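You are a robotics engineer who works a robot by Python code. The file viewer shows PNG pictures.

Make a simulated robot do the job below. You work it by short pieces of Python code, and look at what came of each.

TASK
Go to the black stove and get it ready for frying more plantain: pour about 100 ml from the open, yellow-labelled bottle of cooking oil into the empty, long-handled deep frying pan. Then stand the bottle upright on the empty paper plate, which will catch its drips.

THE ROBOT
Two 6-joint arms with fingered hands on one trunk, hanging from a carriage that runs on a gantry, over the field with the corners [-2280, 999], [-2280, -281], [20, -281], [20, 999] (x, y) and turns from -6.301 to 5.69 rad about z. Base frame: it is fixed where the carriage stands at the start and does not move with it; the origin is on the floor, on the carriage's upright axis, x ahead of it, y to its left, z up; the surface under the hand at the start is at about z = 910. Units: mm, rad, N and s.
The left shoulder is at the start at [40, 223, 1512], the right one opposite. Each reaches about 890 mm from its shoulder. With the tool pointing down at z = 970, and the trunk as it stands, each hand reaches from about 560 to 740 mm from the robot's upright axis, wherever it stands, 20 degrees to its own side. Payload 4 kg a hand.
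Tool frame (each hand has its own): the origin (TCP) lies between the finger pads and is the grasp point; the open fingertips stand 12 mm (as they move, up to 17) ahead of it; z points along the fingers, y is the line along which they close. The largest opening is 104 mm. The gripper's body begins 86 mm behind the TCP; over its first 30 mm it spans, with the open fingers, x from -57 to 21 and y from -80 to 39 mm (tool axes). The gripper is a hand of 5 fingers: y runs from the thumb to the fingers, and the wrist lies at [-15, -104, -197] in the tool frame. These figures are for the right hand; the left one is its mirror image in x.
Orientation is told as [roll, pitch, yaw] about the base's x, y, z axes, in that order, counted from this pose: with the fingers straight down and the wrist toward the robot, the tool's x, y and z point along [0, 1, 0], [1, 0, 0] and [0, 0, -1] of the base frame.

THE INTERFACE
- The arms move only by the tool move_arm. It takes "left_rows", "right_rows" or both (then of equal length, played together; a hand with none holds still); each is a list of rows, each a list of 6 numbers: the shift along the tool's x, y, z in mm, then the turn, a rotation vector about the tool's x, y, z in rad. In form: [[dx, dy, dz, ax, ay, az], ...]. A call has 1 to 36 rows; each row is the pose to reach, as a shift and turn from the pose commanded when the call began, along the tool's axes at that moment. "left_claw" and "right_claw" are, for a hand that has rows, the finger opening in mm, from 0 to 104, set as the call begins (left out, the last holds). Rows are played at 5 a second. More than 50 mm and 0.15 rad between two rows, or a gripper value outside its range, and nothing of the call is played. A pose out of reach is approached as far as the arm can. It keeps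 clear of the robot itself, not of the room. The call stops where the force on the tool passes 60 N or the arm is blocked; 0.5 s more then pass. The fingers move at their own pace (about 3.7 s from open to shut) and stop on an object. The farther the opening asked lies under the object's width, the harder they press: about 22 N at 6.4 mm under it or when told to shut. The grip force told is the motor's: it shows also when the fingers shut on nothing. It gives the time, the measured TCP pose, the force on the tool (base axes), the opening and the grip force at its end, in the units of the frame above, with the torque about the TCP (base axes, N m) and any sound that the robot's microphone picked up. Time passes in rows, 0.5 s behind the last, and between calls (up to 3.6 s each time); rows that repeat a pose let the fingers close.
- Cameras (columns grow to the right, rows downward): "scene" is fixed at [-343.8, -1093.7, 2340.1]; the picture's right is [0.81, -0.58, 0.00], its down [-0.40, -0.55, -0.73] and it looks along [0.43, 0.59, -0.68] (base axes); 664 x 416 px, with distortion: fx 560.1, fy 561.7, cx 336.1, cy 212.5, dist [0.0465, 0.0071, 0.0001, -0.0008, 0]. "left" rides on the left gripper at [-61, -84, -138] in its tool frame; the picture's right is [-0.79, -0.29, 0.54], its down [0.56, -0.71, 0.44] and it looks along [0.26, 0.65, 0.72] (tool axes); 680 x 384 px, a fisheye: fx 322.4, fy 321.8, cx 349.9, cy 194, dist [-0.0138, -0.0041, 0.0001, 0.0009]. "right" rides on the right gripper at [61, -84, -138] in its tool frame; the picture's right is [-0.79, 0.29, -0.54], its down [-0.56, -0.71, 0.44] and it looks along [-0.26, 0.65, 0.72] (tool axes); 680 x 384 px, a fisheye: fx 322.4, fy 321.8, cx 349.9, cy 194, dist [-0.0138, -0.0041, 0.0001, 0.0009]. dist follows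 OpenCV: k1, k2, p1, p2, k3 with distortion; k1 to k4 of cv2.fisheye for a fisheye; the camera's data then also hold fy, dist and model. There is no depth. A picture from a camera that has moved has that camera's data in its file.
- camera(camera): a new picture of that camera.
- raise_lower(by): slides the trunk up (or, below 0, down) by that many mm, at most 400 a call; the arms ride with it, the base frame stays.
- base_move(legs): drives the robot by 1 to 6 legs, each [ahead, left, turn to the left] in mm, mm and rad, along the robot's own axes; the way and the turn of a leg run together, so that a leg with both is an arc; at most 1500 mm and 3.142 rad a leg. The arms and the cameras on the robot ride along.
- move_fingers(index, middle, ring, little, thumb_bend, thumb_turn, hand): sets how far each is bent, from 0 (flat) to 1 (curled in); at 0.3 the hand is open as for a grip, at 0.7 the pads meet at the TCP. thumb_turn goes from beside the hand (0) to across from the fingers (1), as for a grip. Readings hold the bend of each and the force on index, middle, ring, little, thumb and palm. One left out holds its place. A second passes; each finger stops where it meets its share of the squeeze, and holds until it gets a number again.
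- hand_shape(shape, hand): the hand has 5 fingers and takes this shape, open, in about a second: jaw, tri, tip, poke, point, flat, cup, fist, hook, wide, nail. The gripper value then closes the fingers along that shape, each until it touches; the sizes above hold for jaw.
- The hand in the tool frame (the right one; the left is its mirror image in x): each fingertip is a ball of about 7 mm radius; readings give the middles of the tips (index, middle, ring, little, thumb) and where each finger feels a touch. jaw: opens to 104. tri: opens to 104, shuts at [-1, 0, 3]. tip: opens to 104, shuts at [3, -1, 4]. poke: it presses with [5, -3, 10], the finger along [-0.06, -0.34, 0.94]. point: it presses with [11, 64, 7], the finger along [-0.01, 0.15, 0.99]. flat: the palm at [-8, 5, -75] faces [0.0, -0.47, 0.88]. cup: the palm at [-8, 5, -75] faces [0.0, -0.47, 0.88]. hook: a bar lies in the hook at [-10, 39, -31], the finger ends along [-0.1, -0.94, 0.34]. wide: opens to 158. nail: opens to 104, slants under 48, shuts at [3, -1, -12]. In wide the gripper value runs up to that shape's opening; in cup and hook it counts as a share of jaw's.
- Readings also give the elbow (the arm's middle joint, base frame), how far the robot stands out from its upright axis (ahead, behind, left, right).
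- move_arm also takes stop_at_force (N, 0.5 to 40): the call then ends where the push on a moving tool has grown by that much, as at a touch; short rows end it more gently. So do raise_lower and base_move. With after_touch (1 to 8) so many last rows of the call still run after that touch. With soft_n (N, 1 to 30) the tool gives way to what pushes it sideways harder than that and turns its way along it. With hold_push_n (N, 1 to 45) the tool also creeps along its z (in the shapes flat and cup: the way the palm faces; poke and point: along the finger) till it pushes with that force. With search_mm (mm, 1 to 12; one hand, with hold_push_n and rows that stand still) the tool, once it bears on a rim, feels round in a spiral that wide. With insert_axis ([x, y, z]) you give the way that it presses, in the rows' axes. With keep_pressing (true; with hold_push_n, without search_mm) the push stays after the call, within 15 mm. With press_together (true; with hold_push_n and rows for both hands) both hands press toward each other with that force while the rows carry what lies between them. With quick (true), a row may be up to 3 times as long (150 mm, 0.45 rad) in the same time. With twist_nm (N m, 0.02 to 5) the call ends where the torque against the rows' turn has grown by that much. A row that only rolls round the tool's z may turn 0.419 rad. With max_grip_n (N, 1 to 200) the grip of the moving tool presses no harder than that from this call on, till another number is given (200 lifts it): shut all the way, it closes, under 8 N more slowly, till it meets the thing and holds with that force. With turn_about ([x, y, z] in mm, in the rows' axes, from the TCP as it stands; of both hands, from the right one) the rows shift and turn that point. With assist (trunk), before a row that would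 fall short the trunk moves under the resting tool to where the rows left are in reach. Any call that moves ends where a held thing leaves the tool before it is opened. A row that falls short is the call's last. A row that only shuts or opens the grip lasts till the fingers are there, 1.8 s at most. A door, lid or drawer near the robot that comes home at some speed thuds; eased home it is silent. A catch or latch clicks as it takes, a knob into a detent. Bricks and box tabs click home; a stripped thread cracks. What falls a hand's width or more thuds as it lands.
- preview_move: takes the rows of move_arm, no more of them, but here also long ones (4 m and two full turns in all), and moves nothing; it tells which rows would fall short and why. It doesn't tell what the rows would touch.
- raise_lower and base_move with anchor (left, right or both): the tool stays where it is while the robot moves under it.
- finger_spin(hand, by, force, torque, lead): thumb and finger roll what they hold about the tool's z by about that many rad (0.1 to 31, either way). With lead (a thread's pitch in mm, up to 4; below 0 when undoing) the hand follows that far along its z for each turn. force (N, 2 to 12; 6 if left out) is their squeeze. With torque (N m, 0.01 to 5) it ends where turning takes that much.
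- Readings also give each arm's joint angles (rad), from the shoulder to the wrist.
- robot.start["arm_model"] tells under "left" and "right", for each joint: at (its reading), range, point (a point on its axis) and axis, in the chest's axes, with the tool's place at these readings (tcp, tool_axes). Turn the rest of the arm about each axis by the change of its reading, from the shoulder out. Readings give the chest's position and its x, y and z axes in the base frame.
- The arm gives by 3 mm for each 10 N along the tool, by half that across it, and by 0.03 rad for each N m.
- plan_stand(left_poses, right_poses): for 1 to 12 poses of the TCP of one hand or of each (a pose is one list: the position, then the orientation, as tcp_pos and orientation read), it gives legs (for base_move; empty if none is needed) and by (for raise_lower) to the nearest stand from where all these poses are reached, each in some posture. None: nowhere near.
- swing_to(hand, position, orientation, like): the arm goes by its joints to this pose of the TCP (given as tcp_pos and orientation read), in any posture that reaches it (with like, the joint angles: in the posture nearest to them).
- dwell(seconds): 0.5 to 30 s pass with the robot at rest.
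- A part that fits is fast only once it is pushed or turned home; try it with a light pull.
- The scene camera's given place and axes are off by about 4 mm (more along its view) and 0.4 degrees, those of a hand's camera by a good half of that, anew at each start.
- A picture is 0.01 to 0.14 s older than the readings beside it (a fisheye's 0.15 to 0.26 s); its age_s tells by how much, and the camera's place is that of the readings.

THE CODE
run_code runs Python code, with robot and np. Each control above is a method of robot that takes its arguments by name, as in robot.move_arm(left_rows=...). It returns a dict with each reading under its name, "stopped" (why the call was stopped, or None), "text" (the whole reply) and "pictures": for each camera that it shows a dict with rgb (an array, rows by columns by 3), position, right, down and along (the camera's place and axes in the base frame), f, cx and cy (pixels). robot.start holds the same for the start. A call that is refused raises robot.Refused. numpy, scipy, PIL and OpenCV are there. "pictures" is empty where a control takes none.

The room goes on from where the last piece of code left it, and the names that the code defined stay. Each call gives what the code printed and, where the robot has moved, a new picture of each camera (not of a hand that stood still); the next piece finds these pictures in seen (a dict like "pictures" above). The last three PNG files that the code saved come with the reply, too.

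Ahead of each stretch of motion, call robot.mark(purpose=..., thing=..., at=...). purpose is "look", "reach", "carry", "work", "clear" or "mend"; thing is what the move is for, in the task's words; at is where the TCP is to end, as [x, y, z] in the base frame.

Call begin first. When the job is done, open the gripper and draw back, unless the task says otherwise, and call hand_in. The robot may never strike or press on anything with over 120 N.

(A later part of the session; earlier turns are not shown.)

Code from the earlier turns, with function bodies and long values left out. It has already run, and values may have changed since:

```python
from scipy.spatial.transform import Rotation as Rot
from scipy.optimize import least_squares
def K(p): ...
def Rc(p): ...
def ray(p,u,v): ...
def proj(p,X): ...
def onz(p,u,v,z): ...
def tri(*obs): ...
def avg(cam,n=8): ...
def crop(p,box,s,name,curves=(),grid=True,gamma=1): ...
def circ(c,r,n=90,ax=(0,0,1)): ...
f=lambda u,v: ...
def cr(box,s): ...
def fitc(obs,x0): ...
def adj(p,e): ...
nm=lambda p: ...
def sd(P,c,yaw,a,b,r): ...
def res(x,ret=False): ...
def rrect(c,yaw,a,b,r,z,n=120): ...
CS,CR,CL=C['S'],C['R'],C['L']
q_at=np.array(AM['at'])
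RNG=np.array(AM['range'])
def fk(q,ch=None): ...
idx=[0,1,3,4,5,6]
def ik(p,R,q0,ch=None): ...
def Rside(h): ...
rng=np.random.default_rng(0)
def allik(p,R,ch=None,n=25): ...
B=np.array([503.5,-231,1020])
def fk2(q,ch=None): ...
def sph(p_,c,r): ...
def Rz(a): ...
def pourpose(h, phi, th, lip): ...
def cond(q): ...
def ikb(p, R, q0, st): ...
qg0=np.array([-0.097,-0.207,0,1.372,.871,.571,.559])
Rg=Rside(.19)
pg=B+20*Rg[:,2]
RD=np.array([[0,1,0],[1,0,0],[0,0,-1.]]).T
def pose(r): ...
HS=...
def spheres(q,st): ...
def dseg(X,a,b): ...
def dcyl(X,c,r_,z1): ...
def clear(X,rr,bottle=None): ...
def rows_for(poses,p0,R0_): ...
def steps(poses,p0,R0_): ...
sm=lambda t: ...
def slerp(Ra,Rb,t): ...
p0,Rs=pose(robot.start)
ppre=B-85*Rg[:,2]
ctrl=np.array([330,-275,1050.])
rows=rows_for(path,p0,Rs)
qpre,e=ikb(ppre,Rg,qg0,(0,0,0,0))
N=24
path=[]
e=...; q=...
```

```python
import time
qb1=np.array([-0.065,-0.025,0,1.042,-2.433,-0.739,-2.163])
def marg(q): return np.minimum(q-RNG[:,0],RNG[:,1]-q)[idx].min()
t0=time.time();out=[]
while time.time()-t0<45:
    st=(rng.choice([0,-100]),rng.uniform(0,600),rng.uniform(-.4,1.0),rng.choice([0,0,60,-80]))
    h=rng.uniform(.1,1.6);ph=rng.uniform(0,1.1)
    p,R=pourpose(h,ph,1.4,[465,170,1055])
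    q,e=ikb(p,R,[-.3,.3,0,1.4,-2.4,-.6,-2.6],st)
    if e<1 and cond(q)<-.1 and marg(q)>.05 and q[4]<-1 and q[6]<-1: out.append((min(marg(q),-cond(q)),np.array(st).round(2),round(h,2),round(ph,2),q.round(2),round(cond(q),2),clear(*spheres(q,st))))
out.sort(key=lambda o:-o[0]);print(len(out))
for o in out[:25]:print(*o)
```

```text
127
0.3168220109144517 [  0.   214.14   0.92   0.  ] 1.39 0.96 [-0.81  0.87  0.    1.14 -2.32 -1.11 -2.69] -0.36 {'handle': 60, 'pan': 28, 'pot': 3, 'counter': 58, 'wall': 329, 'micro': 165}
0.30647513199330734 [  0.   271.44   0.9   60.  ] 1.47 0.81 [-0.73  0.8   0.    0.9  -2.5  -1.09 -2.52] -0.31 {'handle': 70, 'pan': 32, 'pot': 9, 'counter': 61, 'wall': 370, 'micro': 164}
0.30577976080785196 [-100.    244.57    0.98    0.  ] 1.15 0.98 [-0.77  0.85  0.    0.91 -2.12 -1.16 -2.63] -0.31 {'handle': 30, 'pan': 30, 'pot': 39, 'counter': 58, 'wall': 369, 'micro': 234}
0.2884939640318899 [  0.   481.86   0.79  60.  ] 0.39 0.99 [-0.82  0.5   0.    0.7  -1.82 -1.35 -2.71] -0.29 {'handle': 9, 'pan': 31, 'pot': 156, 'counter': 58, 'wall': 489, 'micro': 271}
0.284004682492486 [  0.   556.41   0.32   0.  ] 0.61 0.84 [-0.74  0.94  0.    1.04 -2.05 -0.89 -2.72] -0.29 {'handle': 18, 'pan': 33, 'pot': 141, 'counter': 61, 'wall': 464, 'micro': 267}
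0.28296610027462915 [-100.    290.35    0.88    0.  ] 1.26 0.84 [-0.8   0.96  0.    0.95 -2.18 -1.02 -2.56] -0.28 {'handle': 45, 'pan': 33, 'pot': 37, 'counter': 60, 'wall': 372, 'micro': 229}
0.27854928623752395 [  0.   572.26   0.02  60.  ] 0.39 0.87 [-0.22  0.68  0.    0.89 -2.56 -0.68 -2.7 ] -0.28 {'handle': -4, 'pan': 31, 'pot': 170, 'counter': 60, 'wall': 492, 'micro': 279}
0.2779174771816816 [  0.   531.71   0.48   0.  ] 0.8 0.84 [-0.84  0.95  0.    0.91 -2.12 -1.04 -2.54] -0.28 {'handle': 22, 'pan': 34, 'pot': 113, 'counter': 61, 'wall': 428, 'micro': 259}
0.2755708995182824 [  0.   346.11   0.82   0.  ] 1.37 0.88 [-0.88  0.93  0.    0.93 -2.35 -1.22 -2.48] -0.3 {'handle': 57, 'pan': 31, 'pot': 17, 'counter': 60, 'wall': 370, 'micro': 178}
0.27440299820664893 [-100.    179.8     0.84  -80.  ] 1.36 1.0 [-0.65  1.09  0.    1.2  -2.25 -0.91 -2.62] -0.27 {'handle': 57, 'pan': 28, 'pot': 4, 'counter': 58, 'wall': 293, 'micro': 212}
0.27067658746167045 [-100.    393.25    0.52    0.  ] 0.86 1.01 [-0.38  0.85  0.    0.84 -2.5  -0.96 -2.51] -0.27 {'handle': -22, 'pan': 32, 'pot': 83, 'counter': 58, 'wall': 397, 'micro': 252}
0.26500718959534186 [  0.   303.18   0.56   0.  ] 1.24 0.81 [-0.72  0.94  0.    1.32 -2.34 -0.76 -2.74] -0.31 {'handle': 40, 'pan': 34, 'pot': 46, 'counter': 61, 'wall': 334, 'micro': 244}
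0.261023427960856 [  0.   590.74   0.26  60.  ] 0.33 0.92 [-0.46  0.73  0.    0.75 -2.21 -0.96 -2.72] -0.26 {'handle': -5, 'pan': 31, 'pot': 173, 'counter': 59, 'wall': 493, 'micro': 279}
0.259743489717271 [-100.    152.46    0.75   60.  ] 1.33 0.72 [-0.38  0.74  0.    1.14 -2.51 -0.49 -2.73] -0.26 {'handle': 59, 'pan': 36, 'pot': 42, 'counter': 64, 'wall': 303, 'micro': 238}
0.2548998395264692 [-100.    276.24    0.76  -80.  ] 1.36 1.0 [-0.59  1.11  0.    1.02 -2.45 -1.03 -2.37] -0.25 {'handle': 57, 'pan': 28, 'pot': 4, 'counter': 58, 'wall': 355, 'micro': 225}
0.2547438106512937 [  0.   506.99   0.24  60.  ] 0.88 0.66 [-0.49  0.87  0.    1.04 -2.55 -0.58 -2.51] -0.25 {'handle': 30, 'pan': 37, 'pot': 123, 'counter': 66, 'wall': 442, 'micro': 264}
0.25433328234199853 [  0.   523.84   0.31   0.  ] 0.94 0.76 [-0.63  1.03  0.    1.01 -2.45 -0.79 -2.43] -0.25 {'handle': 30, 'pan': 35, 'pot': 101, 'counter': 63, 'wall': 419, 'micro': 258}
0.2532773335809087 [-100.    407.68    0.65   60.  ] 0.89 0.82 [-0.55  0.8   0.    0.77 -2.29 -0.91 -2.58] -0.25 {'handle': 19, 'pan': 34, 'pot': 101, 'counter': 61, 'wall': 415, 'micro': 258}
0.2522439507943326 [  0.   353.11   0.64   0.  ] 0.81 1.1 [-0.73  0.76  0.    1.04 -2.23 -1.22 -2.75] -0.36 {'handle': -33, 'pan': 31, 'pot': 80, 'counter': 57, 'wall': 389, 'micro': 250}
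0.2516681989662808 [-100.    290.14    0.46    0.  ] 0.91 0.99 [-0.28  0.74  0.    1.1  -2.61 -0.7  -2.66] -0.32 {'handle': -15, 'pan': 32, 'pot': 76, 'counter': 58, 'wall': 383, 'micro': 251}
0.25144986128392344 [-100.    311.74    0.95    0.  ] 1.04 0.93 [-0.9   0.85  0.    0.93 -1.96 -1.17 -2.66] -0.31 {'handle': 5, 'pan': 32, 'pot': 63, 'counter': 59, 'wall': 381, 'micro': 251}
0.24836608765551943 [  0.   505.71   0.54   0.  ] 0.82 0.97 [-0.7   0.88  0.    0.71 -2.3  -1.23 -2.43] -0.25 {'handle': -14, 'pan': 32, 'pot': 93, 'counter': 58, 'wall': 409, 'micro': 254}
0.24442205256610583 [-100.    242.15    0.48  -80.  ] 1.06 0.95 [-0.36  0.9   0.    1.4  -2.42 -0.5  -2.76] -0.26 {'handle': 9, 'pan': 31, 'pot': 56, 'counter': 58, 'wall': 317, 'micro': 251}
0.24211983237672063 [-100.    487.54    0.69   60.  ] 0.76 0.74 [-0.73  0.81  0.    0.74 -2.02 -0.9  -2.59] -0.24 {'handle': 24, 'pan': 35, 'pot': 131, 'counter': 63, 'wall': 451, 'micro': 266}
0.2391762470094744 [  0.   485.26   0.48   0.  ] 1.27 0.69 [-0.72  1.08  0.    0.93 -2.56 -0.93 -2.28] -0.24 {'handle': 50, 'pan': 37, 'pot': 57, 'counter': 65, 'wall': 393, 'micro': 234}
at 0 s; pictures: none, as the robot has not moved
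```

```python
def trap(N,k=4):
    v=np.minimum(np.minimum(np.arange(1,N+1),np.arange(N,0,-1))/k,1);return np.cumsum(v)/v.sum()
rv=Rot.from_matrix(Rs.T@Rg).as_rotvec();a=np.linalg.norm(rv);rvl=rv/a*(a-2*np.pi);print(rvl,np.linalg.norm(rvl),Rs@rvl)
for ctrl in ([360,-250,1180.],):
    ctrl=np.array(ctrl);path=[];rows=[];q=q_at.copy()
    for t in trap(34,4):
        p=(1-t)**2*p0+2*t*(1-t)*ctrl+t*t*ppre;R=Rs@Rot.from_rotvec(rvl*t).as_matrix();path.append((p,R))
        rows.append(list(map(float,np.r_[Rs.T@(p-p0),rvl*t])))
        q,e=ikb(p,R,q,(0,0,0,0));print(p.round(),fk(q)[2][5].round(),q.round(2),round(e,1),round(cond(q),2),clear(*spheres(q,(0,0,0,0)),B))
print(robot.preview_move(right_rows=rows)['text'])
```

```text
[ 2.307 -2.793 -2.307] 4.294786042785443 [-2.793  2.307  2.307]
[ 379. -312. 1226.] [ 279. -325. 1425.] [-0.06  1.27  0.    2.32 -2.26  1.26 -2.41] 0.0 0.17 {'handle': 300, 'pan': 428, 'pot': 447, 'counter': 299, 'wall': 81, 'micro': 142, 'bottle': 75}
[ 379. -310. 1224.] [ 286. -317. 1428.] [ 0.    1.16  0.    2.31 -2.27  1.4  -2.54] 0.0 0.21 {'handle': 301, 'pan': 422, 'pot': 443, 'counter': 295, 'wall': 80, 'micro': 140, 'bottle': 72}
[ 378. -307. 1222.] [ 297. -305. 1430.] [ 0.08  1.01  0.    2.3  -2.32  1.59 -2.71] 0.0 0.25 {'handle': 301, 'pan': 414, 'pot': 435, 'counter': 288, 'wall': 80, 'micro': 137, 'bottle': 66}
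[ 377. -304. 1218.] [ 311. -288. 1431.] [ 0.16  0.84  0.    2.29 -2.42  1.81 -2.91] 0.0 0.3 {'handle': 291, 'pan': 404, 'pot': 426, 'counter': 279, 'wall': 89, 'micro': 134, 'bottle': 58}
[ 376. -300. 1214.] [ 309. -281. 1432.] [ 0.17  0.8   0.    2.31 -2.45  1.89 -3.  ] 18.2 0.3 {'handle': 283, 'pan': 403, 'pot': 430, 'counter': 274, 'wall': 94, 'micro': 141, 'bottle': 64}
[ 376. -296. 1211.] [ 295. -283. 1433.] [ 0.13  0.87  0.    2.35 -2.41  1.88 -3.  ] 49.8 0.27 {'handle': 280, 'pan': 408, 'pot': 444, 'counter': 272, 'wall': 92, 'micro': 156, 'bottle': 82}
[ 375. -293. 1206.] [ 279. -285. 1432.] [ 0.08  0.95  0.    2.39 -2.37  1.86 -3.  ] 80.7 0.24 {'handle': 278, 'pan': 414, 'pot': 459, 'counter': 269, 'wall': 92, 'micro': 171, 'bottle': 102}
[ 375. -289. 1202.] [ 263. -288. 1429.] [ 0.02  1.06  0.    2.43 -2.34  1.8  -3.  ] 110.8 0.21 {'handle': 280, 'pan': 422, 'pot': 475, 'counter': 266, 'wall': 95, 'micro': 186, 'bottle': 119}
[ 375. -286. 1197.] [ 246. -294. 1425.] [-0.08  1.2   0.    2.46 -2.31  1.68 -3.  ] 139.3 0.18 {'handle': 282, 'pan': 433, 'pot': 492, 'counter': 263, 'wall': 97, 'micro': 201, 'bottle': 135}
[ 375. -283. 1192.] [ 232. -304. 1420.] [-0.19  1.41  0.    2.48 -2.28  1.51 -3.  ] 165.3 0.13 {'handle': 289, 'pan': 445, 'pot': 511, 'counter': 262, 'wall': 95, 'micro': 213, 'bottle': 153}
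[ 375. -280. 1187.] [ 344. -312. 1431.] [-0.72  2.57  0.    2.08 -1.59  0.57 -3.  ] 146.4 -0.28 {'handle': 299, 'pan': 439, 'pot': 487, 'counter': 253, 'wall': 83, 'micro': 117, 'bottle': 119}
[ 376. -277. 1182.] [ 333. -313. 1424.] [-0.72  2.57  0.    2.11 -1.68  0.61 -3.  ] 167.5 -0.26 {'handle': 302, 'pan': 449, 'pot': 503, 'counter': 249, 'wall': 83, 'micro': 125, 'bottle': 128}
[ 376. -275. 1176.] [ 321. -314. 1418.] [-0.74  2.57  0.    2.15 -1.79  0.65 -3.  ] 188.8 -0.25 {'handle': 306, 'pan': 459, 'pot': 514, 'counter': 247, 'wall': 82, 'micro': 135, 'bottle': 136}
[ 377. -272. 1171.] [ 309. -316. 1410.] [-0.75  2.57  0.    2.18 -1.9   0.7  -3.  ] 209.7 -0.23 {'handle': 313, 'pan': 472, 'pot': 522, 'counter': 245, 'wall': 82, 'micro': 146, 'bottle': 144}
[ 378. -270. 1164.] [ 295. -318. 1401.] [-0.78  2.57  0.    2.22 -2.02  0.76 -3.  ] 230.0 -0.21 {'handle': 323, 'pan': 485, 'pot': 531, 'counter': 243, 'wall': 77, 'micro': 159, 'bottle': 153}
[ 379. -267. 1158.] [ 279. -321. 1391.] [-0.81  2.57  0.    2.27 -2.15  0.83 -3.  ] 249.0 -0.19 {'handle': 331, 'pan': 491, 'pot': 540, 'counter': 242, 'wall': 65, 'micro': 174, 'bottle': 162}
[ 380. -265. 1152.] [ 261. -324. 1378.] [-0.86  2.57  0.    2.32 -2.31  0.94 -3.  ] 266.2 -0.17 {'handle': 336, 'pan': 497, 'pot': 550, 'counter': 240, 'wall': 55, 'micro': 194, 'bottle': 172}
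[ 381. -263. 1145.] [ 239. -327. 1360.] [-0.95  2.57  0.    2.37 -2.49  1.08 -3.  ] 281.1 -0.17 {'handle': 337, 'pan': 500, 'pot': 550, 'counter': 235, 'wall': 49, 'micro': 199, 'bottle': 181}
[ 383. -261. 1138.] [ 213. -331. 1338.] [-1.06  2.57  0.    2.41 -2.66  1.26 -3.  ] 293.6 -0.16 {'handle': 336, 'pan': 492, 'pot': 553, 'counter': 227, 'wall': 48, 'micro': 188, 'bottle': 190}
[ 385. -259. 1131.] [ 193. -332. 1324.] [-1.15  2.57  0.    2.44 -2.78  1.41 -3.  ] 304.8 -0.16 {'handle': 329, 'pan': 486, 'pot': 559, 'counter': 225, 'wall': 52, 'micro': 179, 'bottle': 196}
[ 386. -258. 1123.] [ 187. -330. 1327.] [-1.15  2.57  0.    2.47 -2.81  1.45 -3.  ] 319.4 -0.15 {'handle': 331, 'pan': 488, 'pot': 563, 'counter': 232, 'wall': 56, 'micro': 179, 'bottle': 194}
[ 389. -256. 1115.] [ 183. -329. 1329.] [-1.15  2.57  0.    2.49 -2.83  1.49 -3.  ] 338.0 -0.14 {'handle': 333, 'pan': 490, 'pot': 566, 'counter': 237, 'wall': 60, 'micro': 179, 'bottle': 192}
[ 391. -255. 1107.] [ 180. -328. 1330.] [-1.15  2.57  0.    2.5  -2.85  1.52 -3.  ] 360.2 -0.14 {'handle': 335, 'pan': 492, 'pot': 568, 'counter': 241, 'wall': 63, 'micro': 179, 'bottle': 190}
[ 393. -253. 1099.] [ 178. -327. 1331.] [-1.15  2.57  0.    2.51 -2.86  1.54 -3.  ] 385.4 -0.13 {'handle': 335, 'pan': 492, 'pot': 569, 'counter': 244, 'wall': 64, 'micro': 179, 'bottle': 190}
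[ 396. -252. 1091.] [ 178. -327. 1331.] [-1.15  2.57  0.    2.51 -2.86  1.56 -3.  ] 413.3 -0.13 {'handle': 335, 'pan': 492, 'pot': 570, 'counter': 246, 'wall': 63, 'micro': 179, 'bottle': 191}
[ 398. -251. 1082.] [ 178. -327. 1331.] [-1.15  2.57  0.    2.51 -2.86  1.57 -3.  ] 443.3 -0.13 {'handle': 335, 'pan': 492, 'pot': 570, 'counter': 249, 'wall': 63, 'micro': 179, 'bottle': 191}
[ 401. -250. 1073.] [ 178. -327. 1331.] [-1.15  2.57  0.    2.51 -2.86  1.59 -3.  ] 475.2 -0.13 {'handle': 335, 'pan': 492, 'pot': 570, 'counter': 251, 'wall': 62, 'micro': 179, 'bottle': 192}
[ 404. -249. 1064.] [ 178. -327. 1331.] [-1.15  2.57  0.    2.51 -2.86  1.6  -3.  ] 508.5 -0.13 {'handle': 335, 'pan': 492, 'pot': 570, 'counter': 253, 'wall': 62, 'micro': 179, 'bottle': 193}
[ 407. -248. 1055.] [ 178. -327. 1331.] [-1.15  2.57  0.    2.51 -2.86  1.62 -3.  ] 543.0 -0.13 {'handle': 335, 'pan': 492, 'pot': 570, 'counter': 255, 'wall': 61, 'micro': 179, 'bottle': 194}
[ 411. -248. 1045.] [ 178. -327. 1331.] [-1.15  2.57  0.    2.51 -2.86  1.63 -3.  ] 578.6 -0.13 {'handle': 335, 'pan': 492, 'pot': 570, 'counter': 257, 'wall': 61, 'micro': 179, 'bottle': 194}
[ 414. -247. 1035.] [ 178. -327. 1331.] [-1.15  2.57  0.    2.51 -2.86  1.64 -3.  ] 615.0 -0.13 {'handle': 335, 'pan': 492, 'pot': 570, 'counter': 260, 'wall': 60, 'micro': 179, 'bottle': 195}
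[ 417. -247. 1028.] [ 178. -327. 1331.] [-1.15  2.57  0.    2.51 -2.86  1.65 -3.  ] 642.7 -0.13 {'handle': 335, 'pan': 492, 'pot': 570, 'counter': 261, 'wall': 59, 'micro': 179, 'bottle': 196}
[ 419. -247. 1023.] [ 178. -327. 1331.] [-1.15  2.57  0.    2.51 -2.86  1.66 -3.  ] 661.4 -0.13 {'handle': 335, 'pan': 492, 'pot': 570, 'counter': 262, 'wall': 58, 'micro': 179, 'bottle': 197}
[ 420. -247. 1020.] [ 178. -327. 1331.] [-1.15  2.57  0.    2.51 -2.86  1.66 -3.  ] 670.9 -0.13 {'handle': 335, 'pan': 492, 'pot': 570, 'counter': 263, 'wall': 58, 'micro': 179, 'bottle': 197}
right hand would fall short: row 5, 6, 7, 8, 9, 10, 11, 12, 13, 14, 15, 16, 17, 18, 19, 20, 21, 22, 23, 24, 25, 26, 27, 28, 29, 30, 31, 32, 33, 34 (row 5: joint 6 at its end (1 is at the shoulder); short by 3.0 mm and 0.07 rad; another posture of the arm reaches the last pose; with assist the robot looks for a place from which the rows are in reach)
right fingertips at the last pose, as now bent (base frame): [[433.0, -303.0, 1030.0], [434.0, -304.0, 1009.0], [430.0, -305.0, 988.0], [412.0, -304.0, 964.0], [410.0, -189.0, 1019.0]]
at 0 s; pictures: scene
```

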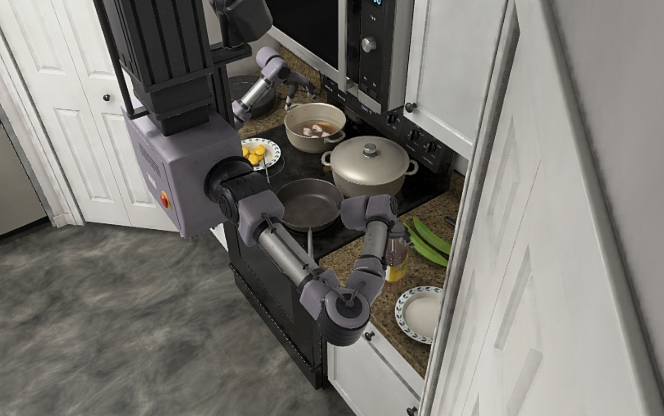

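```python
def ikn(p,R,q0,st,it=15):
    Rb=Rz(st[2]);p=Rb.T@(p-[st[0],st[1],st[3]]);R=Rb.T@R;q=np.array(q0,float)
    for i in range(it):
        a,Bm,P,A=fk2(q);e=np.r_[(p-a)/300,Rot.from_matrix(R@Bm.T).as_rotvec()]
        if np.linalg.norm(e)<1e-4:break
        J=np.array([np.r_[np.cross(A[j],a-P[j])/300,A[j]] for j in idx]).T
        d=np.linalg.solve(J.T@J+1e-4*np.eye(6),J.T@e);q[idx]+=d*min(1,.3/np.abs(d).max())
    return q,np.linalg.norm(e)*300
out=[]
for st in [(0,300,0,0),(0,380,0,0),(0,300,0,90),(0,380,0,90),(0,250,.25,0),(0,250,.25,90),(0,150,.5,0),(0,150,.5,90),(-60,380,0,0),(-60,250,.3,0),(-60,150,.5,0),(-60,100,.6,60)]:
    for h in (.2,.4,.6,.8,1.0,1.2):
        for ph in (.4,.6,.8,.95):
            p,R=pourpose(h,ph,1.38,[465,160,1060]);q,e=ikn(p,R,[-.3,.3,0,1.3,-2.4,-.6,-2.6],st)
            if e<1 and cond(q)<0:out.append((round(min(marg(q),-cond(q)),2),st,h,ph,q.round(2),round(cond(q),2),clear(*spheres(q,st))))
out.sort(key=lambda o:-o[0])
for o in out[:14]:print(*o)
```

```text
0.2 (-60, 250, 0.3, 0) 1.0 0.8 [-0.29  0.65  0.    1.43 -2.62 -0.28 -2.81] -0.2 {'handle': 17, 'pan': 43, 'pot': 92, 'counter': 64, 'wall': 365, 'micro': 252}
0.17 (-60, 150, 0.5, 0) 1.2 0.8 [-0.32  0.66  0.    1.44 -2.58 -0.3  -2.83] -0.21 {'handle': 37, 'pan': 43, 'pot': 59, 'counter': 64, 'wall': 285, 'micro': 244}
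0.14 (-60, 100, 0.6, 60) 1.2 0.8 [-0.27  0.52  0.    1.25 -2.64 -0.43 -2.87] -0.28 {'handle': 37, 'pan': 43, 'pot': 59, 'counter': 64, 'wall': 283, 'micro': 244}
0.12 (0, 380, 0, 0) 0.6 0.95 [-0.28  0.57  0.    1.37 -2.74 -0.48 -2.77] -0.3 {'handle': 8, 'pan': 41, 'pot': 136, 'counter': 60, 'wall': 435, 'micro': 260}
0.11 (0, 380, 0, 90) 0.6 0.8 [-0.23  0.43  0.    1.16 -2.75 -0.48 -2.85] -0.31 {'handle': 15, 'pan': 42, 'pot': 154, 'counter': 64, 'wall': 463, 'micro': 269}
0.11 (0, 250, 0.25, 0) 1.0 0.8 [-0.41  0.62  0.    1.54 -2.58 -0.31 -2.89] -0.23 {'handle': 17, 'pan': 43, 'pot': 92, 'counter': 64, 'wall': 359, 'micro': 252}
0.1 (0, 380, 0, 90) 0.8 0.6 [-0.27  0.5   0.    1.32 -2.76 -0.17 -2.78] -0.14 {'handle': 16, 'pan': 46, 'pot': 149, 'counter': 70, 'wall': 452, 'micro': 269}
0.08 (0, 300, 0, 0) 0.6 0.95 [-0.29  0.39  0.    1.48 -2.77 -0.4  -2.92] -0.29 {'handle': 8, 'pan': 41, 'pot': 136, 'counter': 60, 'wall': 434, 'micro': 260}
0.08 (0, 150, 0.5, 90) 1.0 0.95 [-0.29  0.41  0.    1.09 -2.79 -0.76 -2.81] -0.38 {'handle': 1, 'pan': 40, 'pot': 73, 'counter': 60, 'wall': 333, 'micro': 249}
0.07 (0, 380, 0, 90) 0.4 0.95 [-0.2   0.36  0.    1.02 -2.7  -0.73 -2.93] -0.36 {'handle': 10, 'pan': 39, 'pot': 166, 'counter': 60, 'wall': 480, 'micro': 271}
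0.07 (0, 250, 0.25, 0) 1.2 0.6 [-0.42  0.71  0.    1.63 -2.46 -0.05 -2.93] -0.09 {'handle': 57, 'pan': 48, 'pot': 87, 'counter': 70, 'wall': 339, 'micro': 242}
0.06 (-60, 250, 0.3, 0) 0.8 0.95 [-0.29  0.56  0.    1.35 -2.55 -0.5  -2.94] -0.31 {'handle': -9, 'pan': 41, 'pot': 105, 'counter': 60, 'wall': 389, 'micro': 253}
0.06 (-60, 150, 0.5, 0) 1.0 0.95 [-0.32  0.57  0.    1.36 -2.53 -0.52 -2.95] -0.32 {'handle': 1, 'pan': 40, 'pot': 73, 'counter': 60, 'wall': 309, 'micro': 249}
0.05 (0, 150, 0.5, 0) 1.2 0.95 [-0.37  0.63  0.    1.43 -2.81 -0.53 -2.65] -0.32 {'handle': 42, 'pan': 38, 'pot': 41, 'counter': 60, 'wall': 269, 'micro': 247}
at 0 s; pictures: none, as the robot has not moved
```

```python
from scipy.optimize import minimize
def qpath(v,ts):
    d1=np.zeros(7);d2=np.zeros(7);d1[idx]=v[:6];d2[idx]=v[6:]
    return [q_at+(qpre-q_at)*t+3*t*(1-t)**2*d1+3*t*t*(1-t)*d2 for t in ts]
ts=np.linspace(0,1,15)
def rs(v):
    r=[];prev=None
    for q in qpath(v,ts):
        p,R,P,A=fk2(q);X,rr=spheres(q,(0,0,0,0))
        db=(np.minimum(dcyl(X,B,47,1130),dcyl(X,B,22,1182))-rr).min();dh=(dseg(X,(397,82,975),(301,-72,1012))-13-rr).min()
        r+=[5*max(0,44-db),5*max(0,55-dh),1500*max(0,.15-cond(q))]
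        if prev is not None:r+=list(p-prev[0])+list(120*Rot.from_matrix(R@prev[1].T).as_rotvec())+list(60*(q-prev[2]))
        prev=(p,R,q)
    return np.array(r)
s=least_squares(rs,np.zeros(12),max_nfev=25);v=s.x;print(v)
tt=np.linspace(0,1,300);PP=[fk(q)[:2] for q in qpath(v,tt)]
L=np.r_[0,np.cumsum([Rot.from_matrix(PP[i+1][1]@PP[i][1].T).magnitude() for i in range(299)])];print(L[-1])
for q in qpath(v,np.interp(np.linspace(0,L[-1],21),L,tt)):
    p,R,P=fk(q);print(p.round(),P[5].round(),q.round(2),round(cond(q),2),clear(*spheres(q,(0,0,0,0)),B))
```

```text
[ 0.148  0.25  -0.671  0.255  0.514 -0.566  0.163 -0.429 -1.35  -0.389  1.776  0.361]
6.808426166384308
[ 379. -312. 1227.] [ 274. -327. 1424.] [-0.09  1.33  0.    2.33 -2.26  1.19 -2.34] 0.15 {'handle': 299, 'pan': 430, 'pot': 448, 'counter': 301, 'wall': 82, 'micro': 144, 'bottle': 77}
[ 372. -316. 1211.] [ 300. -352. 1420.] [-0.09  1.28  0.    2.19 -2.07  1.25 -2.26] 0.16 {'handle': 291, 'pan': 429, 'pot': 455, 'counter': 265, 'wall': 69, 'micro': 151, 'bottle': 83}
[ 367. -313. 1202.] [ 322. -379. 1411.] [-0.08  1.23  0.    2.06 -1.91  1.3  -2.16] 0.18 {'handle': 285, 'pan': 425, 'pot': 459, 'counter': 238, 'wall': 47, 'micro': 158, 'bottle': 81}
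[ 365. -307. 1197.] [ 340. -406. 1396.] [-0.08  1.16  0.    1.93 -1.76  1.37 -2.05] 0.21 {'handle': 284, 'pan': 417, 'pot': 460, 'counter': 219, 'wall': 30, 'micro': 146, 'bottle': 79}
[ 364. -299. 1195.] [ 353. -433. 1374.] [-0.08  1.09  0.    1.81 -1.62  1.43 -1.93] 0.26 {'handle': 272, 'pan': 406, 'pot': 457, 'counter': 210, 'wall': 18, 'micro': 124, 'bottle': 78}
[ 366. -292. 1195.] [ 361. -457. 1346.] [-0.08  1.01  0.    1.69 -1.48  1.49 -1.79] 0.3 {'handle': 249, 'pan': 393, 'pot': 452, 'counter': 208, 'wall': 4, 'micro': 113, 'bottle': 78}
[ 369. -285. 1195.] [ 363. -476. 1310.] [-0.08  0.92  0.    1.58 -1.35  1.55 -1.64] 0.35 {'handle': 228, 'pan': 378, 'pot': 444, 'counter': 207, 'wall': -6, 'micro': 121, 'bottle': 80}
[ 373. -279. 1193.] [ 361. -489. 1269.] [-0.08  0.83  0.    1.48 -1.23  1.61 -1.49] 0.4 {'handle': 214, 'pan': 364, 'pot': 436, 'counter': 202, 'wall': -8, 'micro': 151, 'bottle': 82}
[ 377. -274. 1189.] [ 353. -494. 1223.] [-0.09  0.73  0.    1.38 -1.1   1.66 -1.32] 0.42 {'handle': 205, 'pan': 351, 'pot': 428, 'counter': 198, 'wall': 0, 'micro': 193, 'bottle': 86}
[ 380. -270. 1183.] [ 341. -490. 1174.] [-0.1   0.63  0.    1.3  -0.98  1.7  -1.14] 0.43 {'handle': 191, 'pan': 340, 'pot': 420, 'counter': 161, 'wall': 17, 'micro': 197, 'bottle': 91}
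[ 382. -265. 1173.] [ 324. -476. 1124.] [-0.11  0.53  0.    1.22 -0.85  1.73 -0.95] 0.42 {'handle': 180, 'pan': 332, 'pot': 413, 'counter': 123, 'wall': 31, 'micro': 213, 'bottle': 82}
[ 384. -260. 1161.] [ 305. -451. 1078.] [-0.13  0.42  0.    1.16 -0.72  1.75 -0.76] 0.41 {'handle': 176, 'pan': 327, 'pot': 408, 'counter': 98, 'wall': 55, 'micro': 237, 'bottle': 61}
[ 385. -254. 1148.] [ 283. -418. 1036.] [-0.14  0.31  0.    1.11 -0.58  1.74 -0.55] 0.4 {'handle': 174, 'pan': 326, 'pot': 404, 'counter': 75, 'wall': 88, 'micro': 255, 'bottle': 50}
[ 386. -249. 1134.] [ 261. -379. 1002.] [-0.17  0.21  0.    1.09 -0.44  1.7  -0.35] 0.39 {'handle': 174, 'pan': 328, 'pot': 403, 'counter': 72, 'wall': 128, 'micro': 247, 'bottle': 46}
[ 388. -247. 1119.] [ 240. -337.  977.] [-0.19  0.11  0.    1.09 -0.28  1.64 -0.15] 0.39 {'handle': 142, 'pan': 320, 'pot': 404, 'counter': 84, 'wall': 173, 'micro': 246, 'bottle': 44}
[ 391. -248. 1102.] [ 223. -296.  961.] [-0.22  0.02  0.    1.11 -0.12  1.54  0.03] 0.39 {'handle': 107, 'pan': 292, 'pot': 397, 'counter': 99, 'wall': 217, 'micro': 257, 'bottle': 44}
[ 394. -254. 1084.] [ 211. -258.  955.] [-0.24 -0.05  0.    1.16  0.04  1.4   0.21] 0.4 {'handle': 83, 'pan': 274, 'pot': 388, 'counter': 100, 'wall': 221, 'micro': 271, 'bottle': 46}
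[ 398. -261. 1063.] [ 203. -228.  958.] [-0.27 -0.11  0.    1.24  0.21  1.24  0.36] 0.42 {'handle': 71, 'pan': 263, 'pot': 381, 'counter': 88, 'wall': 205, 'micro': 286, 'bottle': 47}
[ 402. -265. 1042.] [ 200. -205.  967.] [-0.31 -0.16  0.    1.33  0.38  1.04  0.5 ] 0.42 {'handle': 60, 'pan': 248, 'pot': 372, 'counter': 81, 'wall': 196, 'micro': 309, 'bottle': 47}
[ 409. -262. 1025.] [ 202. -190.  982.] [-0.34 -0.19  0.    1.45  0.56  0.82  0.61] 0.38 {'handle': 50, 'pan': 242, 'pot': 360, 'counter': 65, 'wall': 204, 'micro': 333, 'bottle': 46}
[ 420. -247. 1020.] [ 207. -182. 1005.] [-0.37 -0.21  0.    1.59  0.74  0.57  0.71] 0.25 {'handle': 55, 'pan': 247, 'pot': 343, 'counter': 40, 'wall': 230, 'micro': 349, 'bottle': 45}
at 0 s; pictures: none, as the robot has not moved
```

```python
def rs(v):
    r=[];prev=None
    for q in qpath(v,ts):
        p,R,P,A=fk2(q);X,rr=spheres(q,(0,0,0,0))
        db=(np.minimum(dcyl(X,B,47,1130),dcyl(X,B,22,1182))-rr).min();dh=(dseg(X,(397,82,975),(301,-72,1012))-13-rr).min()
        dw=(np.hypot(np.maximum(280-X[:,0],0),np.maximum(X[:,1]+555,0))-rr).min()
        r+=[5*max(0,44-db),5*max(0,55-dh),1500*max(0,.15-cond(q)),5*max(0,82-dw),3*max(0,1004-P[5][2])]
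        if prev is not None:r+=list(p-prev[0])+list(120*Rot.from_matrix(R@prev[1].T).as_rotvec())+list(60*(q-prev[2]))+list(.8*(P[5]-prev[3]))
        prev=(p,R,q,P[5])
    return np.array(r)
s=least_squares(rs,np.zeros(12),max_nfev=25);v=s.x;print(v)
PP=[fk(q)[:2] for q in qpath(v,tt)]
L=np.r_[0,np.cumsum([Rot.from_matrix(PP[i+1][1]@PP[i][1].T).magnitude() for i in range(299)])];print(L[-1])
for q in qpath(v,np.interp(np.linspace(0,L[-1],21),L,tt)):
    p,R,P=fk(q);print(p.round(),P[5].round(),P[3].round(),q.round(2),round(cond(q),2),clear(*spheres(q,(0,0,0,0)),B))
```

```text
[-0.339  0.289 -0.18  -0.494 -0.418  0.411 -0.293 -0.511 -0.283 -0.332  0.503  0.096]
7.322851987319229
[ 379. -312. 1227.] [ 274. -327. 1424.] [  62. -556. 1429.] [-0.09  1.33  0.    2.33 -2.26  1.19 -2.34] 0.15 {'handle': 299, 'pan': 430, 'pot': 448, 'counter': 301, 'wall': 82, 'micro': 144, 'bottle': 77}
[ 374. -287. 1206.] [ 280. -337. 1403.] [  54. -552. 1413.] [-0.16  1.29  0.    2.26 -2.17  1.1  -2.11] 0.16 {'handle': 262, 'pan': 405, 'pot': 432, 'counter': 260, 'wall': 84, 'micro': 158, 'bottle': 62}
[ 371. -265. 1191.] [ 283. -346. 1381.] [  44. -545. 1393.] [-0.22  1.23  0.    2.2  -2.08  1.04 -1.91] 0.18 {'handle': 237, 'pan': 384, 'pot': 419, 'counter': 225, 'wall': 81, 'micro': 178, 'bottle': 54}
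[ 368. -247. 1181.] [ 284. -354. 1358.] [  32. -537. 1372.] [-0.27  1.16  0.    2.14 -1.98  0.99 -1.72] 0.2 {'handle': 225, 'pan': 364, 'pot': 410, 'counter': 199, 'wall': 81, 'micro': 186, 'bottle': 43}
[ 368. -231. 1173.] [ 282. -360. 1335.] [  19. -525. 1349.] [-0.31  1.08  0.    2.08 -1.87  0.95 -1.55] 0.23 {'handle': 199, 'pan': 345, 'pot': 402, 'counter': 182, 'wall': 86, 'micro': 176, 'bottle': 42}
[ 368. -219. 1167.] [ 279. -366. 1311.] [   4. -510. 1326.] [-0.35  0.99  0.    2.03 -1.76  0.93 -1.38] 0.27 {'handle': 163, 'pan': 324, 'pot': 394, 'counter': 174, 'wall': 91, 'micro': 176, 'bottle': 51}
[ 370. -210. 1163.] [ 274. -370. 1286.] [ -12. -491. 1303.] [-0.38  0.9   0.    1.97 -1.64  0.92 -1.23] 0.3 {'handle': 134, 'pan': 298, 'pot': 387, 'counter': 175, 'wall': 92, 'micro': 189, 'bottle': 62}
[ 372. -204. 1159.] [ 267. -373. 1261.] [ -28. -469. 1282.] [-0.41  0.8   0.    1.93 -1.52  0.91 -1.08] 0.34 {'handle': 117, 'pan': 279, 'pot': 379, 'counter': 169, 'wall': 97, 'micro': 215, 'bottle': 74}
[ 375. -200. 1155.] [ 258. -373. 1235.] [ -43. -444. 1262.] [-0.43  0.7   0.    1.88 -1.38  0.91 -0.93] 0.37 {'handle': 114, 'pan': 269, 'pot': 370, 'counter': 167, 'wall': 110, 'micro': 220, 'bottle': 84}
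[ 378. -198. 1152.] [ 248. -371. 1208.] [ -57. -416. 1245.] [-0.45  0.6   0.    1.83 -1.24  0.91 -0.79] 0.41 {'handle': 116, 'pan': 262, 'pot': 361, 'counter': 174, 'wall': 128, 'micro': 225, 'bottle': 73}
[ 381. -198. 1149.] [ 237. -367. 1181.] [ -69. -386. 1230.] [-0.47  0.5   0.    1.79 -1.1   0.91 -0.65] 0.45 {'handle': 113, 'pan': 256, 'pot': 353, 'counter': 183, 'wall': 145, 'micro': 237, 'bottle': 60}
[ 384. -201. 1145.] [ 226. -359. 1155.] [ -79. -354. 1217.] [-0.48  0.4   0.    1.75 -0.95  0.92 -0.52] 0.48 {'handle': 120, 'pan': 258, 'pot': 347, 'counter': 163, 'wall': 155, 'micro': 252, 'bottle': 50}
[ 388. -206. 1142.] [ 214. -347. 1128.] [ -87. -322. 1208.] [-0.48  0.3   0.    1.72 -0.79  0.92 -0.39] 0.52 {'handle': 136, 'pan': 267, 'pot': 346, 'counter': 154, 'wall': 170, 'micro': 230, 'bottle': 51}
[ 391. -213. 1136.] [ 203. -331. 1102.] [ -91. -289. 1201.] [-0.49  0.2   0.    1.69 -0.62  0.91 -0.25] 0.55 {'handle': 153, 'pan': 283, 'pot': 351, 'counter': 153, 'wall': 188, 'micro': 216, 'bottle': 55}
[ 393. -222. 1128.] [ 194. -311. 1079.] [ -92. -258. 1196.] [-0.48  0.11  0.    1.66 -0.44  0.9  -0.12] 0.57 {'handle': 136, 'pan': 303, 'pot': 361, 'counter': 156, 'wall': 210, 'micro': 213, 'bottle': 59}
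[ 395. -232. 1117.] [ 187. -289. 1057.] [ -91. -229. 1193.] [-0.48  0.02  0.    1.63 -0.26  0.88  0.01] 0.56 {'handle': 113, 'pan': 308, 'pot': 376, 'counter': 136, 'wall': 233, 'micro': 224, 'bottle': 57}
[ 396. -242. 1101.] [ 183. -264. 1039.] [ -87. -203. 1192.] [-0.46 -0.05  0.    1.61 -0.07  0.85  0.15] 0.52 {'handle': 98, 'pan': 293, 'pot': 392, 'counter': 119, 'wall': 237, 'micro': 246, 'bottle': 45}
[ 398. -249. 1082.] [ 182. -239. 1025.] [ -81. -181. 1192.] [-0.45 -0.12  0.    1.6   0.12  0.81  0.28] 0.46 {'handle': 90, 'pan': 284, 'pot': 385, 'counter': 107, 'wall': 217, 'micro': 262, 'bottle': 40}
[ 402. -253. 1061.] [ 186. -216. 1014.] [ -73. -165. 1192.] [-0.43 -0.17  0.    1.59  0.32  0.75  0.42] 0.4 {'handle': 81, 'pan': 271, 'pot': 372, 'counter': 98, 'wall': 206, 'micro': 287, 'bottle': 48}
[ 408. -252. 1039.] [ 194. -196. 1008.] [ -64. -154. 1191.] [-0.4  -0.2   0.    1.58  0.53  0.67  0.56] 0.32 {'handle': 66, 'pan': 257, 'pot': 358, 'counter': 84, 'wall': 211, 'micro': 318, 'bottle': 51}
[ 420. -247. 1020.] [ 207. -182. 1005.] [ -54. -151. 1188.] [-0.37 -0.21  0.    1.59  0.74  0.57  0.71] 0.25 {'handle': 55, 'pan': 247, 'pot': 343, 'counter': 40, 'wall': 230, 'micro': 349, 'bottle': 45}
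at 0 s; pictures: none, as the robot has not moved
```

```python
def rows_for(poses,p0,R0_):
    out=[];prev=np.zeros(3)
    for p,R in poses:
        rv=Rot.from_matrix(R0_.T@R).as_rotvec();a=np.linalg.norm(rv)
        if a>1e-6:
            alt=rv/a*(a-2*np.pi)
            if np.linalg.norm(alt-prev)<np.linalg.norm(rv-prev):rv=alt
        prev=rv;out.append(list(map(float,np.r_[R0_.T@(p-p0),rv])))
    return out
path=[fk(q)[:2] for q in qpath(v,np.interp(trap(36,3)*L[-1],L,tt))]
pc0=np.array([379.3,-312.7,1226.5]);Rc0=RD.copy()
rows=rows_for(path,pc0,Rc0);ra=np.array(rows)
print(steps(path,pc0,Rc0),np.linalg.norm(np.diff(ra[:,3:],axis=0),axis=1).round(2),np.linalg.norm(ra[:,3:],axis=1).round(2))
print(robot.preview_move(right_rows=rows)['text'])
```

```text
(np.float64(17.765853405146697), 0.21537115982731392) [0.14 0.22 0.22 0.22 0.22 0.22 0.22 0.22 0.22 0.22 0.22 0.22 0.22 0.22 0.23 0.24 0.25 0.26 0.29 0.32 0.37 0.43 0.51 0.59 0.69 0.77 0.83 0.84 0.8
 0.74 0.66 0.58 0.51 0.31 0.15] [0.07 0.22 0.43 0.65 0.86 1.07 1.29 1.5  1.71 1.93 2.14 2.35 2.56 2.77 2.98 3.18 3.39 3.58 3.78 3.97 4.15 4.32 4.48 4.62 4.74 4.83 4.89 4.92 4.91
 4.87 4.79 4.69 4.57 4.44 4.34 4.29]
right hand would fall short: row 33, 34, 35, 36 (row 33: the arm would meet the robot's body; short by 5.0 mm and 0.087 rad; another posture of the arm reaches the last pose; with assist the robot looks for a place from which the rows are in reach)
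right fingertips at the last pose, as now bent (base frame): [[433.0, -304.0, 1030.0], [435.0, -305.0, 1009.0], [431.0, -306.0, 988.0], [412.0, -305.0, 964.0], [410.0, -189.0, 1019.0]]
at 0 s; pictures: scene
```

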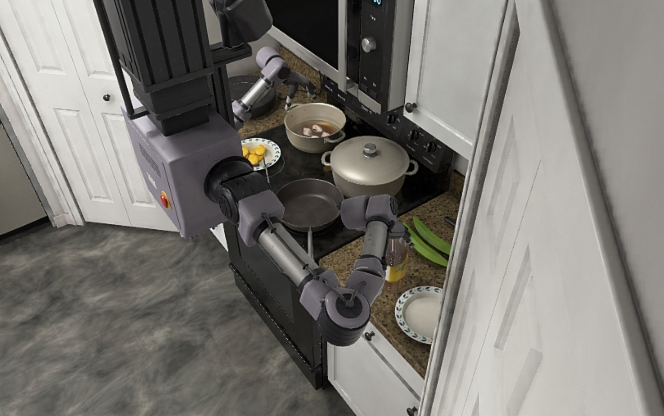

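```python
def occl(X,rr,T):
    return int((dseg(X,T,CS['position'])-rr).min())
def armS(q,st):
    X,rr=spheres(q,st);P=fk(q)[2];U=np.array([Rz(st[2])@(P[1]+(P[3]-P[1])*t)+[st[0],st[1],st[3]] for t in(0,.25,.5,.75)])
    return np.r_[X,U],np.r_[rr,70,60,35,50]
for st in [(0,60,.6,0),(0,100,.6,0),(0,40,.7,0),(0,100,.7,0),(0,0,.8,0),(-40,60,.7,0)]:
    print(st)
    q=q_at.copy()
    for t in np.linspace(.1,1,10): q,e=ikn(pc0,RD,q,np.array(st)*t)
    print('   anchor',q.round(2),round(cond(q),2),clear(*spheres(q,st)))
    for n,(p,R) in dict(pre=(ppre,Rg),g=(pg,Rg),up45=(np.array([520,30,1110.]),Rside(.8)),p35=pourpose(.6,.8,1.35,[465,160,1060]),p45=pourpose(.8,.8,1.35,[465,160,1060]),p55=pourpose(.95,.8,1.35,[465,160,1060]),place=(np.array([516,-411,1022])+20*Rg[:,2],Rg)).items():
        q,e=ikn(p,R,[-.5,.2,0,1.7,1.6,.9,-1.2 if n[1].isdigit() else .4],st);X,rr=armS(q,st)
        print('  ',n,q.round(2),round(e,1),round(cond(q),2),list(clear(X,rr).values()),'occl',occl(X,rr,(464,192,920)),occl(X,rr,(465,160,1060)))
```

```text
(0, 60, 0.6, 0)
   anchor [ 0.04  2.21  0.    3.12 -3.08  0.12  0.29] 0.0 {'handle': 313, 'pan': 363, 'pot': 463, 'counter': 421, 'wall': 173, 'micro': 162}
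   pre [-0.77  0.24  0.    1.75  1.51  1.19  0.65] 0.0 0.45 [58, 247, 343, 40, 230, 332] occl 65 58
Traceback (most recent call last):
  File "code16", line 13, in <module>
    q,e=ikn(p,R,[-.5,.2,0,1.7,1.6,.9,-1.2 if n[1].isdigit() else .4],st);X,rr=armS(q,st)
                                             ~^^^
IndexError: string index out of range
at 0 s; pictures: none, as the robot has not moved
```

```python
qmid=qpath(v,[np.interp(.5*L[-1],L,tt)])[0];pm,Rm,_=fk(qmid)
for st in [(0,60,.6,0),(0,100,.6,0),(0,40,.7,0),(0,100,.7,0),(0,0,.8,0),(-40,60,.7,0)]:
    print(st)
    q=qmid.copy()
    for t in np.linspace(.1,1,10): q,e=ikn(pm,Rm,q,np.array(st)*t)
    print('   anchor',q.round(2),round(cond(q),2),clear(*spheres(q,st)))
    for n,(p,R) in dict(pre=(ppre,Rg),gr=(pg,Rg),up45=(np.array([520,30,1110.]),Rside(.8)),p35=pourpose(.6,.8,1.35,[465,160,1060]),p45=pourpose(.8,.8,1.35,[465,160,1060]),p55=pourpose(.95,.8,1.35,[465,160,1060]),place=(np.array([516,-411,1022])+20*Rg[:,2],Rg)).items():
        q,e=ikn(p,R,[-.5,.2,0,1.7,1.6,.9,-1.2 if n[1].isdigit() else .4],st);X,rr=armS(q,st)
        print('  ',n,q.round(2),round(e,1),round(cond(q),2),list(clear(X,rr).values()),'occl',occl(X,rr,(464,192,920)),occl(X,rr,(465,160,1060)))
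```

```text
(0, 60, 0.6, 0)
   anchor [-1.69  1.27  0.    2.07  0.92  1.2  -2.44] 0.05 {'handle': 113, 'pan': 256, 'pot': 353, 'counter': 183, 'wall': 61, 'micro': 237}
   pre [-0.77  0.24  0.    1.75  1.51  1.19  0.65] 0.0 0.45 [58, 247, 343, 40, 230, 332] occl 65 58
   gr [-0.56  0.36  0.    1.67  1.68  1.15  0.52] 0.0 0.44 [23, 193, 265, 40, 250, 315] occl 43 43
   up45 [-0.53  0.12  0.    2.05  1.59  0.5   0.1 ] 0.0 0.22 [27, 110, 108, 130, 337, 234] occl -25 20
   p35 [-0.6  -0.2   0.    2.04  1.43  0.65 -1.28] 0.0 0.26 [13, 39, 154, 59, 400, 273] occl 8 70
   p45 [-0.58  0.04  0.    2.05  1.66  0.56 -1.34] 0.0 0.25 [21, 40, 124, 59, 365, 264] occl 5 70
   p55 [-0.56  0.2   0.    2.02  1.79  0.48 -1.33] 0.0 0.24 [12, 41, 100, 59, 310, 259] occl -10 56
   place [-0.68  0.67  0.    1.38  1.82  1.12  0.94] 0.0 0.35 [172, 332, 420, 42, 70, 307] occl 0 23
(0, 100, 0.6, 0)
   anchor [-1.96  1.57  0.    1.99  1.08  1.58 -2.54] -0.06 {'handle': 113, 'pan': 256, 'pot': 353, 'counter': 183, 'wall': 138, 'micro': 153}
   pre [-0.81  0.33  0.    1.72  1.57  1.22  0.73] 0.0 0.45 [54, 246, 343, 40, 230, 332] occl 81 76
   gr [-0.6   0.44  0.    1.64  1.73  1.16  0.6 ] 0.0 0.43 [19, 188, 265, 40, 250, 315] occl 51 63
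   up45 [-0.59  0.25  0.    2.07  1.61  0.57  0.2 ] 0.0 0.25 [27, 110, 108, 130, 327, 234] occl -23 20
   p35 [-0.66 -0.06  0.    2.07  1.53  0.71 -1.26] 0.0 0.29 [13, 39, 154, 59, 434, 273] occl 8 70
   p45 [-0.65  0.17  0.    2.06  1.69  0.62 -1.25] 0.0 0.28 [21, 40, 124, 59, 354, 264] occl 6 71
   p55 [-0.62  0.32  0.    2.03  1.76  0.53 -1.2 ] 0.0 0.26 [12, 41, 100, 59, 305, 259] occl -13 61
   place [-0.68  0.7   0.    1.27  1.79  1.09  1.06] 0.0 0.31 [168, 327, 420, 42, 70, 307] occl 10 40
(0, 40, 0.7, 0)
   anchor [-1.61  0.99  0.    2.07  0.76  1.07 -2.35] 0.14 {'handle': 113, 'pan': 256, 'pot': 353, 'counter': 183, 'wall': 63, 'micro': 237}
   pre [-0.81  0.21  0.    1.76  1.53  1.28  0.66] 0.0 0.48 [58, 247, 343, 40, 230, 316] occl 53 41
   gr [-0.62  0.36  0.    1.69  1.72  1.25  0.53] 0.0 0.46 [22, 192, 265, 39, 230, 315] occl 21 25
   up45 [-0.56  0.14  0.    2.07  1.59  0.61  0.12] 0.0 0.26 [27, 110, 108, 130, 305, 234] occl -25 20
   p35 [-0.61 -0.2   0.    2.05  1.43  0.75 -1.27] 0.0 0.29 [13, 39, 154, 59, 393, 273] occl 8 70
   p45 [-0.61  0.04  0.    2.06  1.64  0.66 -1.3 ] 0.0 0.29 [21, 40, 124, 59, 337, 264] occl 5 52
   p55 [-0.6   0.2   0.    2.04  1.75  0.58 -1.28] 0.0 0.28 [12, 41, 100, 59, 281, 259] occl -11 38
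   place [-0.76  0.66  0.    1.41  1.88  1.22  0.96] 0.0 0.38 [172, 331, 420, 42, 70, 307] occl -20 7
(0, 100, 0.7, 0)
   anchor [-1.67  1.01  0.    1.9   0.72  1.25 -2.25] 0.18 {'handle': 113, 'pan': 256, 'pot': 353, 'counter': 183, 'wall': 114, 'micro': 237}
   pre [-0.87  0.33  0.    1.7   1.61  1.31  0.78] 0.0 0.47 [51, 243, 343, 40, 230, 316] occl 63 72
   gr [-0.69  0.48  0.    1.64  1.8   1.27  0.66] 0.0 0.45 [16, 184, 265, 40, 246, 315] occl 23 56
   up45 [-0.68  0.32  0.    2.09  1.61  0.72  0.27] 0.0 0.3 [27, 110, 108, 130, 293, 234] occl -22 20
   p35 [-0.71 -0.01  0.    2.09  1.56  0.83 -1.21] 0.0 0.33 [13, 39, 154, 59, 400, 273] occl 8 70
   p45 [-0.72  0.22  0.    2.08  1.69  0.75 -1.16] 0.0 0.32 [21, 40, 124, 59, 323, 264] occl 7 71
   p55 [-0.71  0.37  0.    2.05  1.73  0.67 -1.09] 0.0 0.3 [12, 41, 100, 59, 276, 259] occl -14 60
   place [-0.76  0.69  0.    1.24  1.85  1.16  1.14] 0.0 0.32 [166, 325, 420, 42, 70, 307] occl -11 23
(0, 0, 0.8, 0)
   anchor [-1.56  0.77  0.    2.11  0.66  0.95 -2.32] 0.19 {'handle': 113, 'pan': 256, 'pot': 353, 'counter': 183, 'wall': 62, 'micro': 237}
   pre [-0.81  0.14  0.    1.78  1.52  1.34  0.63] 0.0 0.5 [59, 247, 343, 40, 230, 303] occl 31 18
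   gr [-0.63  0.32  0.    1.72  1.74  1.34  0.51] 0.0 0.48 [23, 194, 265, 40, 202, 303] occl 0 0
   up45 [-0.56  0.1   0.    2.07  1.58  0.69  0.1 ] 0.0 0.29 [27, 110, 108, 130, 279, 234] occl -25 18
   p35 [-0.58 -0.24  0.    2.03  1.41  0.83 -1.27] 0.0 0.32 [13, 39, 154, 59, 369, 273] occl 8 47
   p45 [-0.6  -0.01  0.    2.05  1.61  0.73 -1.31] 0.0 0.31 [21, 40, 124, 59, 312, 264] occl 5 28
   p55 [-0.59  0.16  0.    2.04  1.74  0.66 -1.3 ] 0.0 0.3 [12, 41, 100, 59, 256, 259] occl -11 14
   place [-0.82  0.62  0.    1.48  1.93  1.33  0.93] 0.0 0.41 [173, 333, 420, 42, 70, 300] occl -21 -18
(-40, 60, 0.7, 0)
   anchor [-1.95  1.59  0.    2.04  1.19  1.61 -2.57] -0.06 {'handle': 113, 'pan': 256, 'pot': 353, 'counter': 183, 'wall': 139, 'micro': 144}
   pre [-0.77  0.33  0.    1.72  1.65  1.29  0.66] 0.0 0.47 [58, 247, 343, 40, 230, 349] occl 77 75
   gr [-0.56  0.46  0.    1.61  1.82  1.23  0.56] 0.0 0.44 [21, 191, 265, 39, 241, 315] occl 47 61
   up45 [-0.52  0.3   0.    2.02  1.73  0.68  0.14] 0.0 0.31 [27, 110, 108, 130, 291, 234] occl -25 20
   p35 [-0.56 -0.01  0.    2.04  1.64  0.84 -1.33] 0.0 0.35 [13, 39, 154, 59, 393, 273] occl 8 70
   p45 [-0.57  0.21  0.    2.02  1.8   0.73 -1.3 ] 0.0 0.34 [21, 40, 124, 59, 318, 264] occl 5 72
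   p55 [-0.55  0.36  0.    1.99  1.87  0.63 -1.25] 0.0 0.32 [12, 41, 100, 59, 273, 259] occl -12 62
   place [-0.68  0.7   0.    1.29  1.9   1.14  1.01] 0.0 0.33 [170, 329, 420, 42, 70, 307] occl 13 45
at 0 s; pictures: none, as the robot has not moved
```

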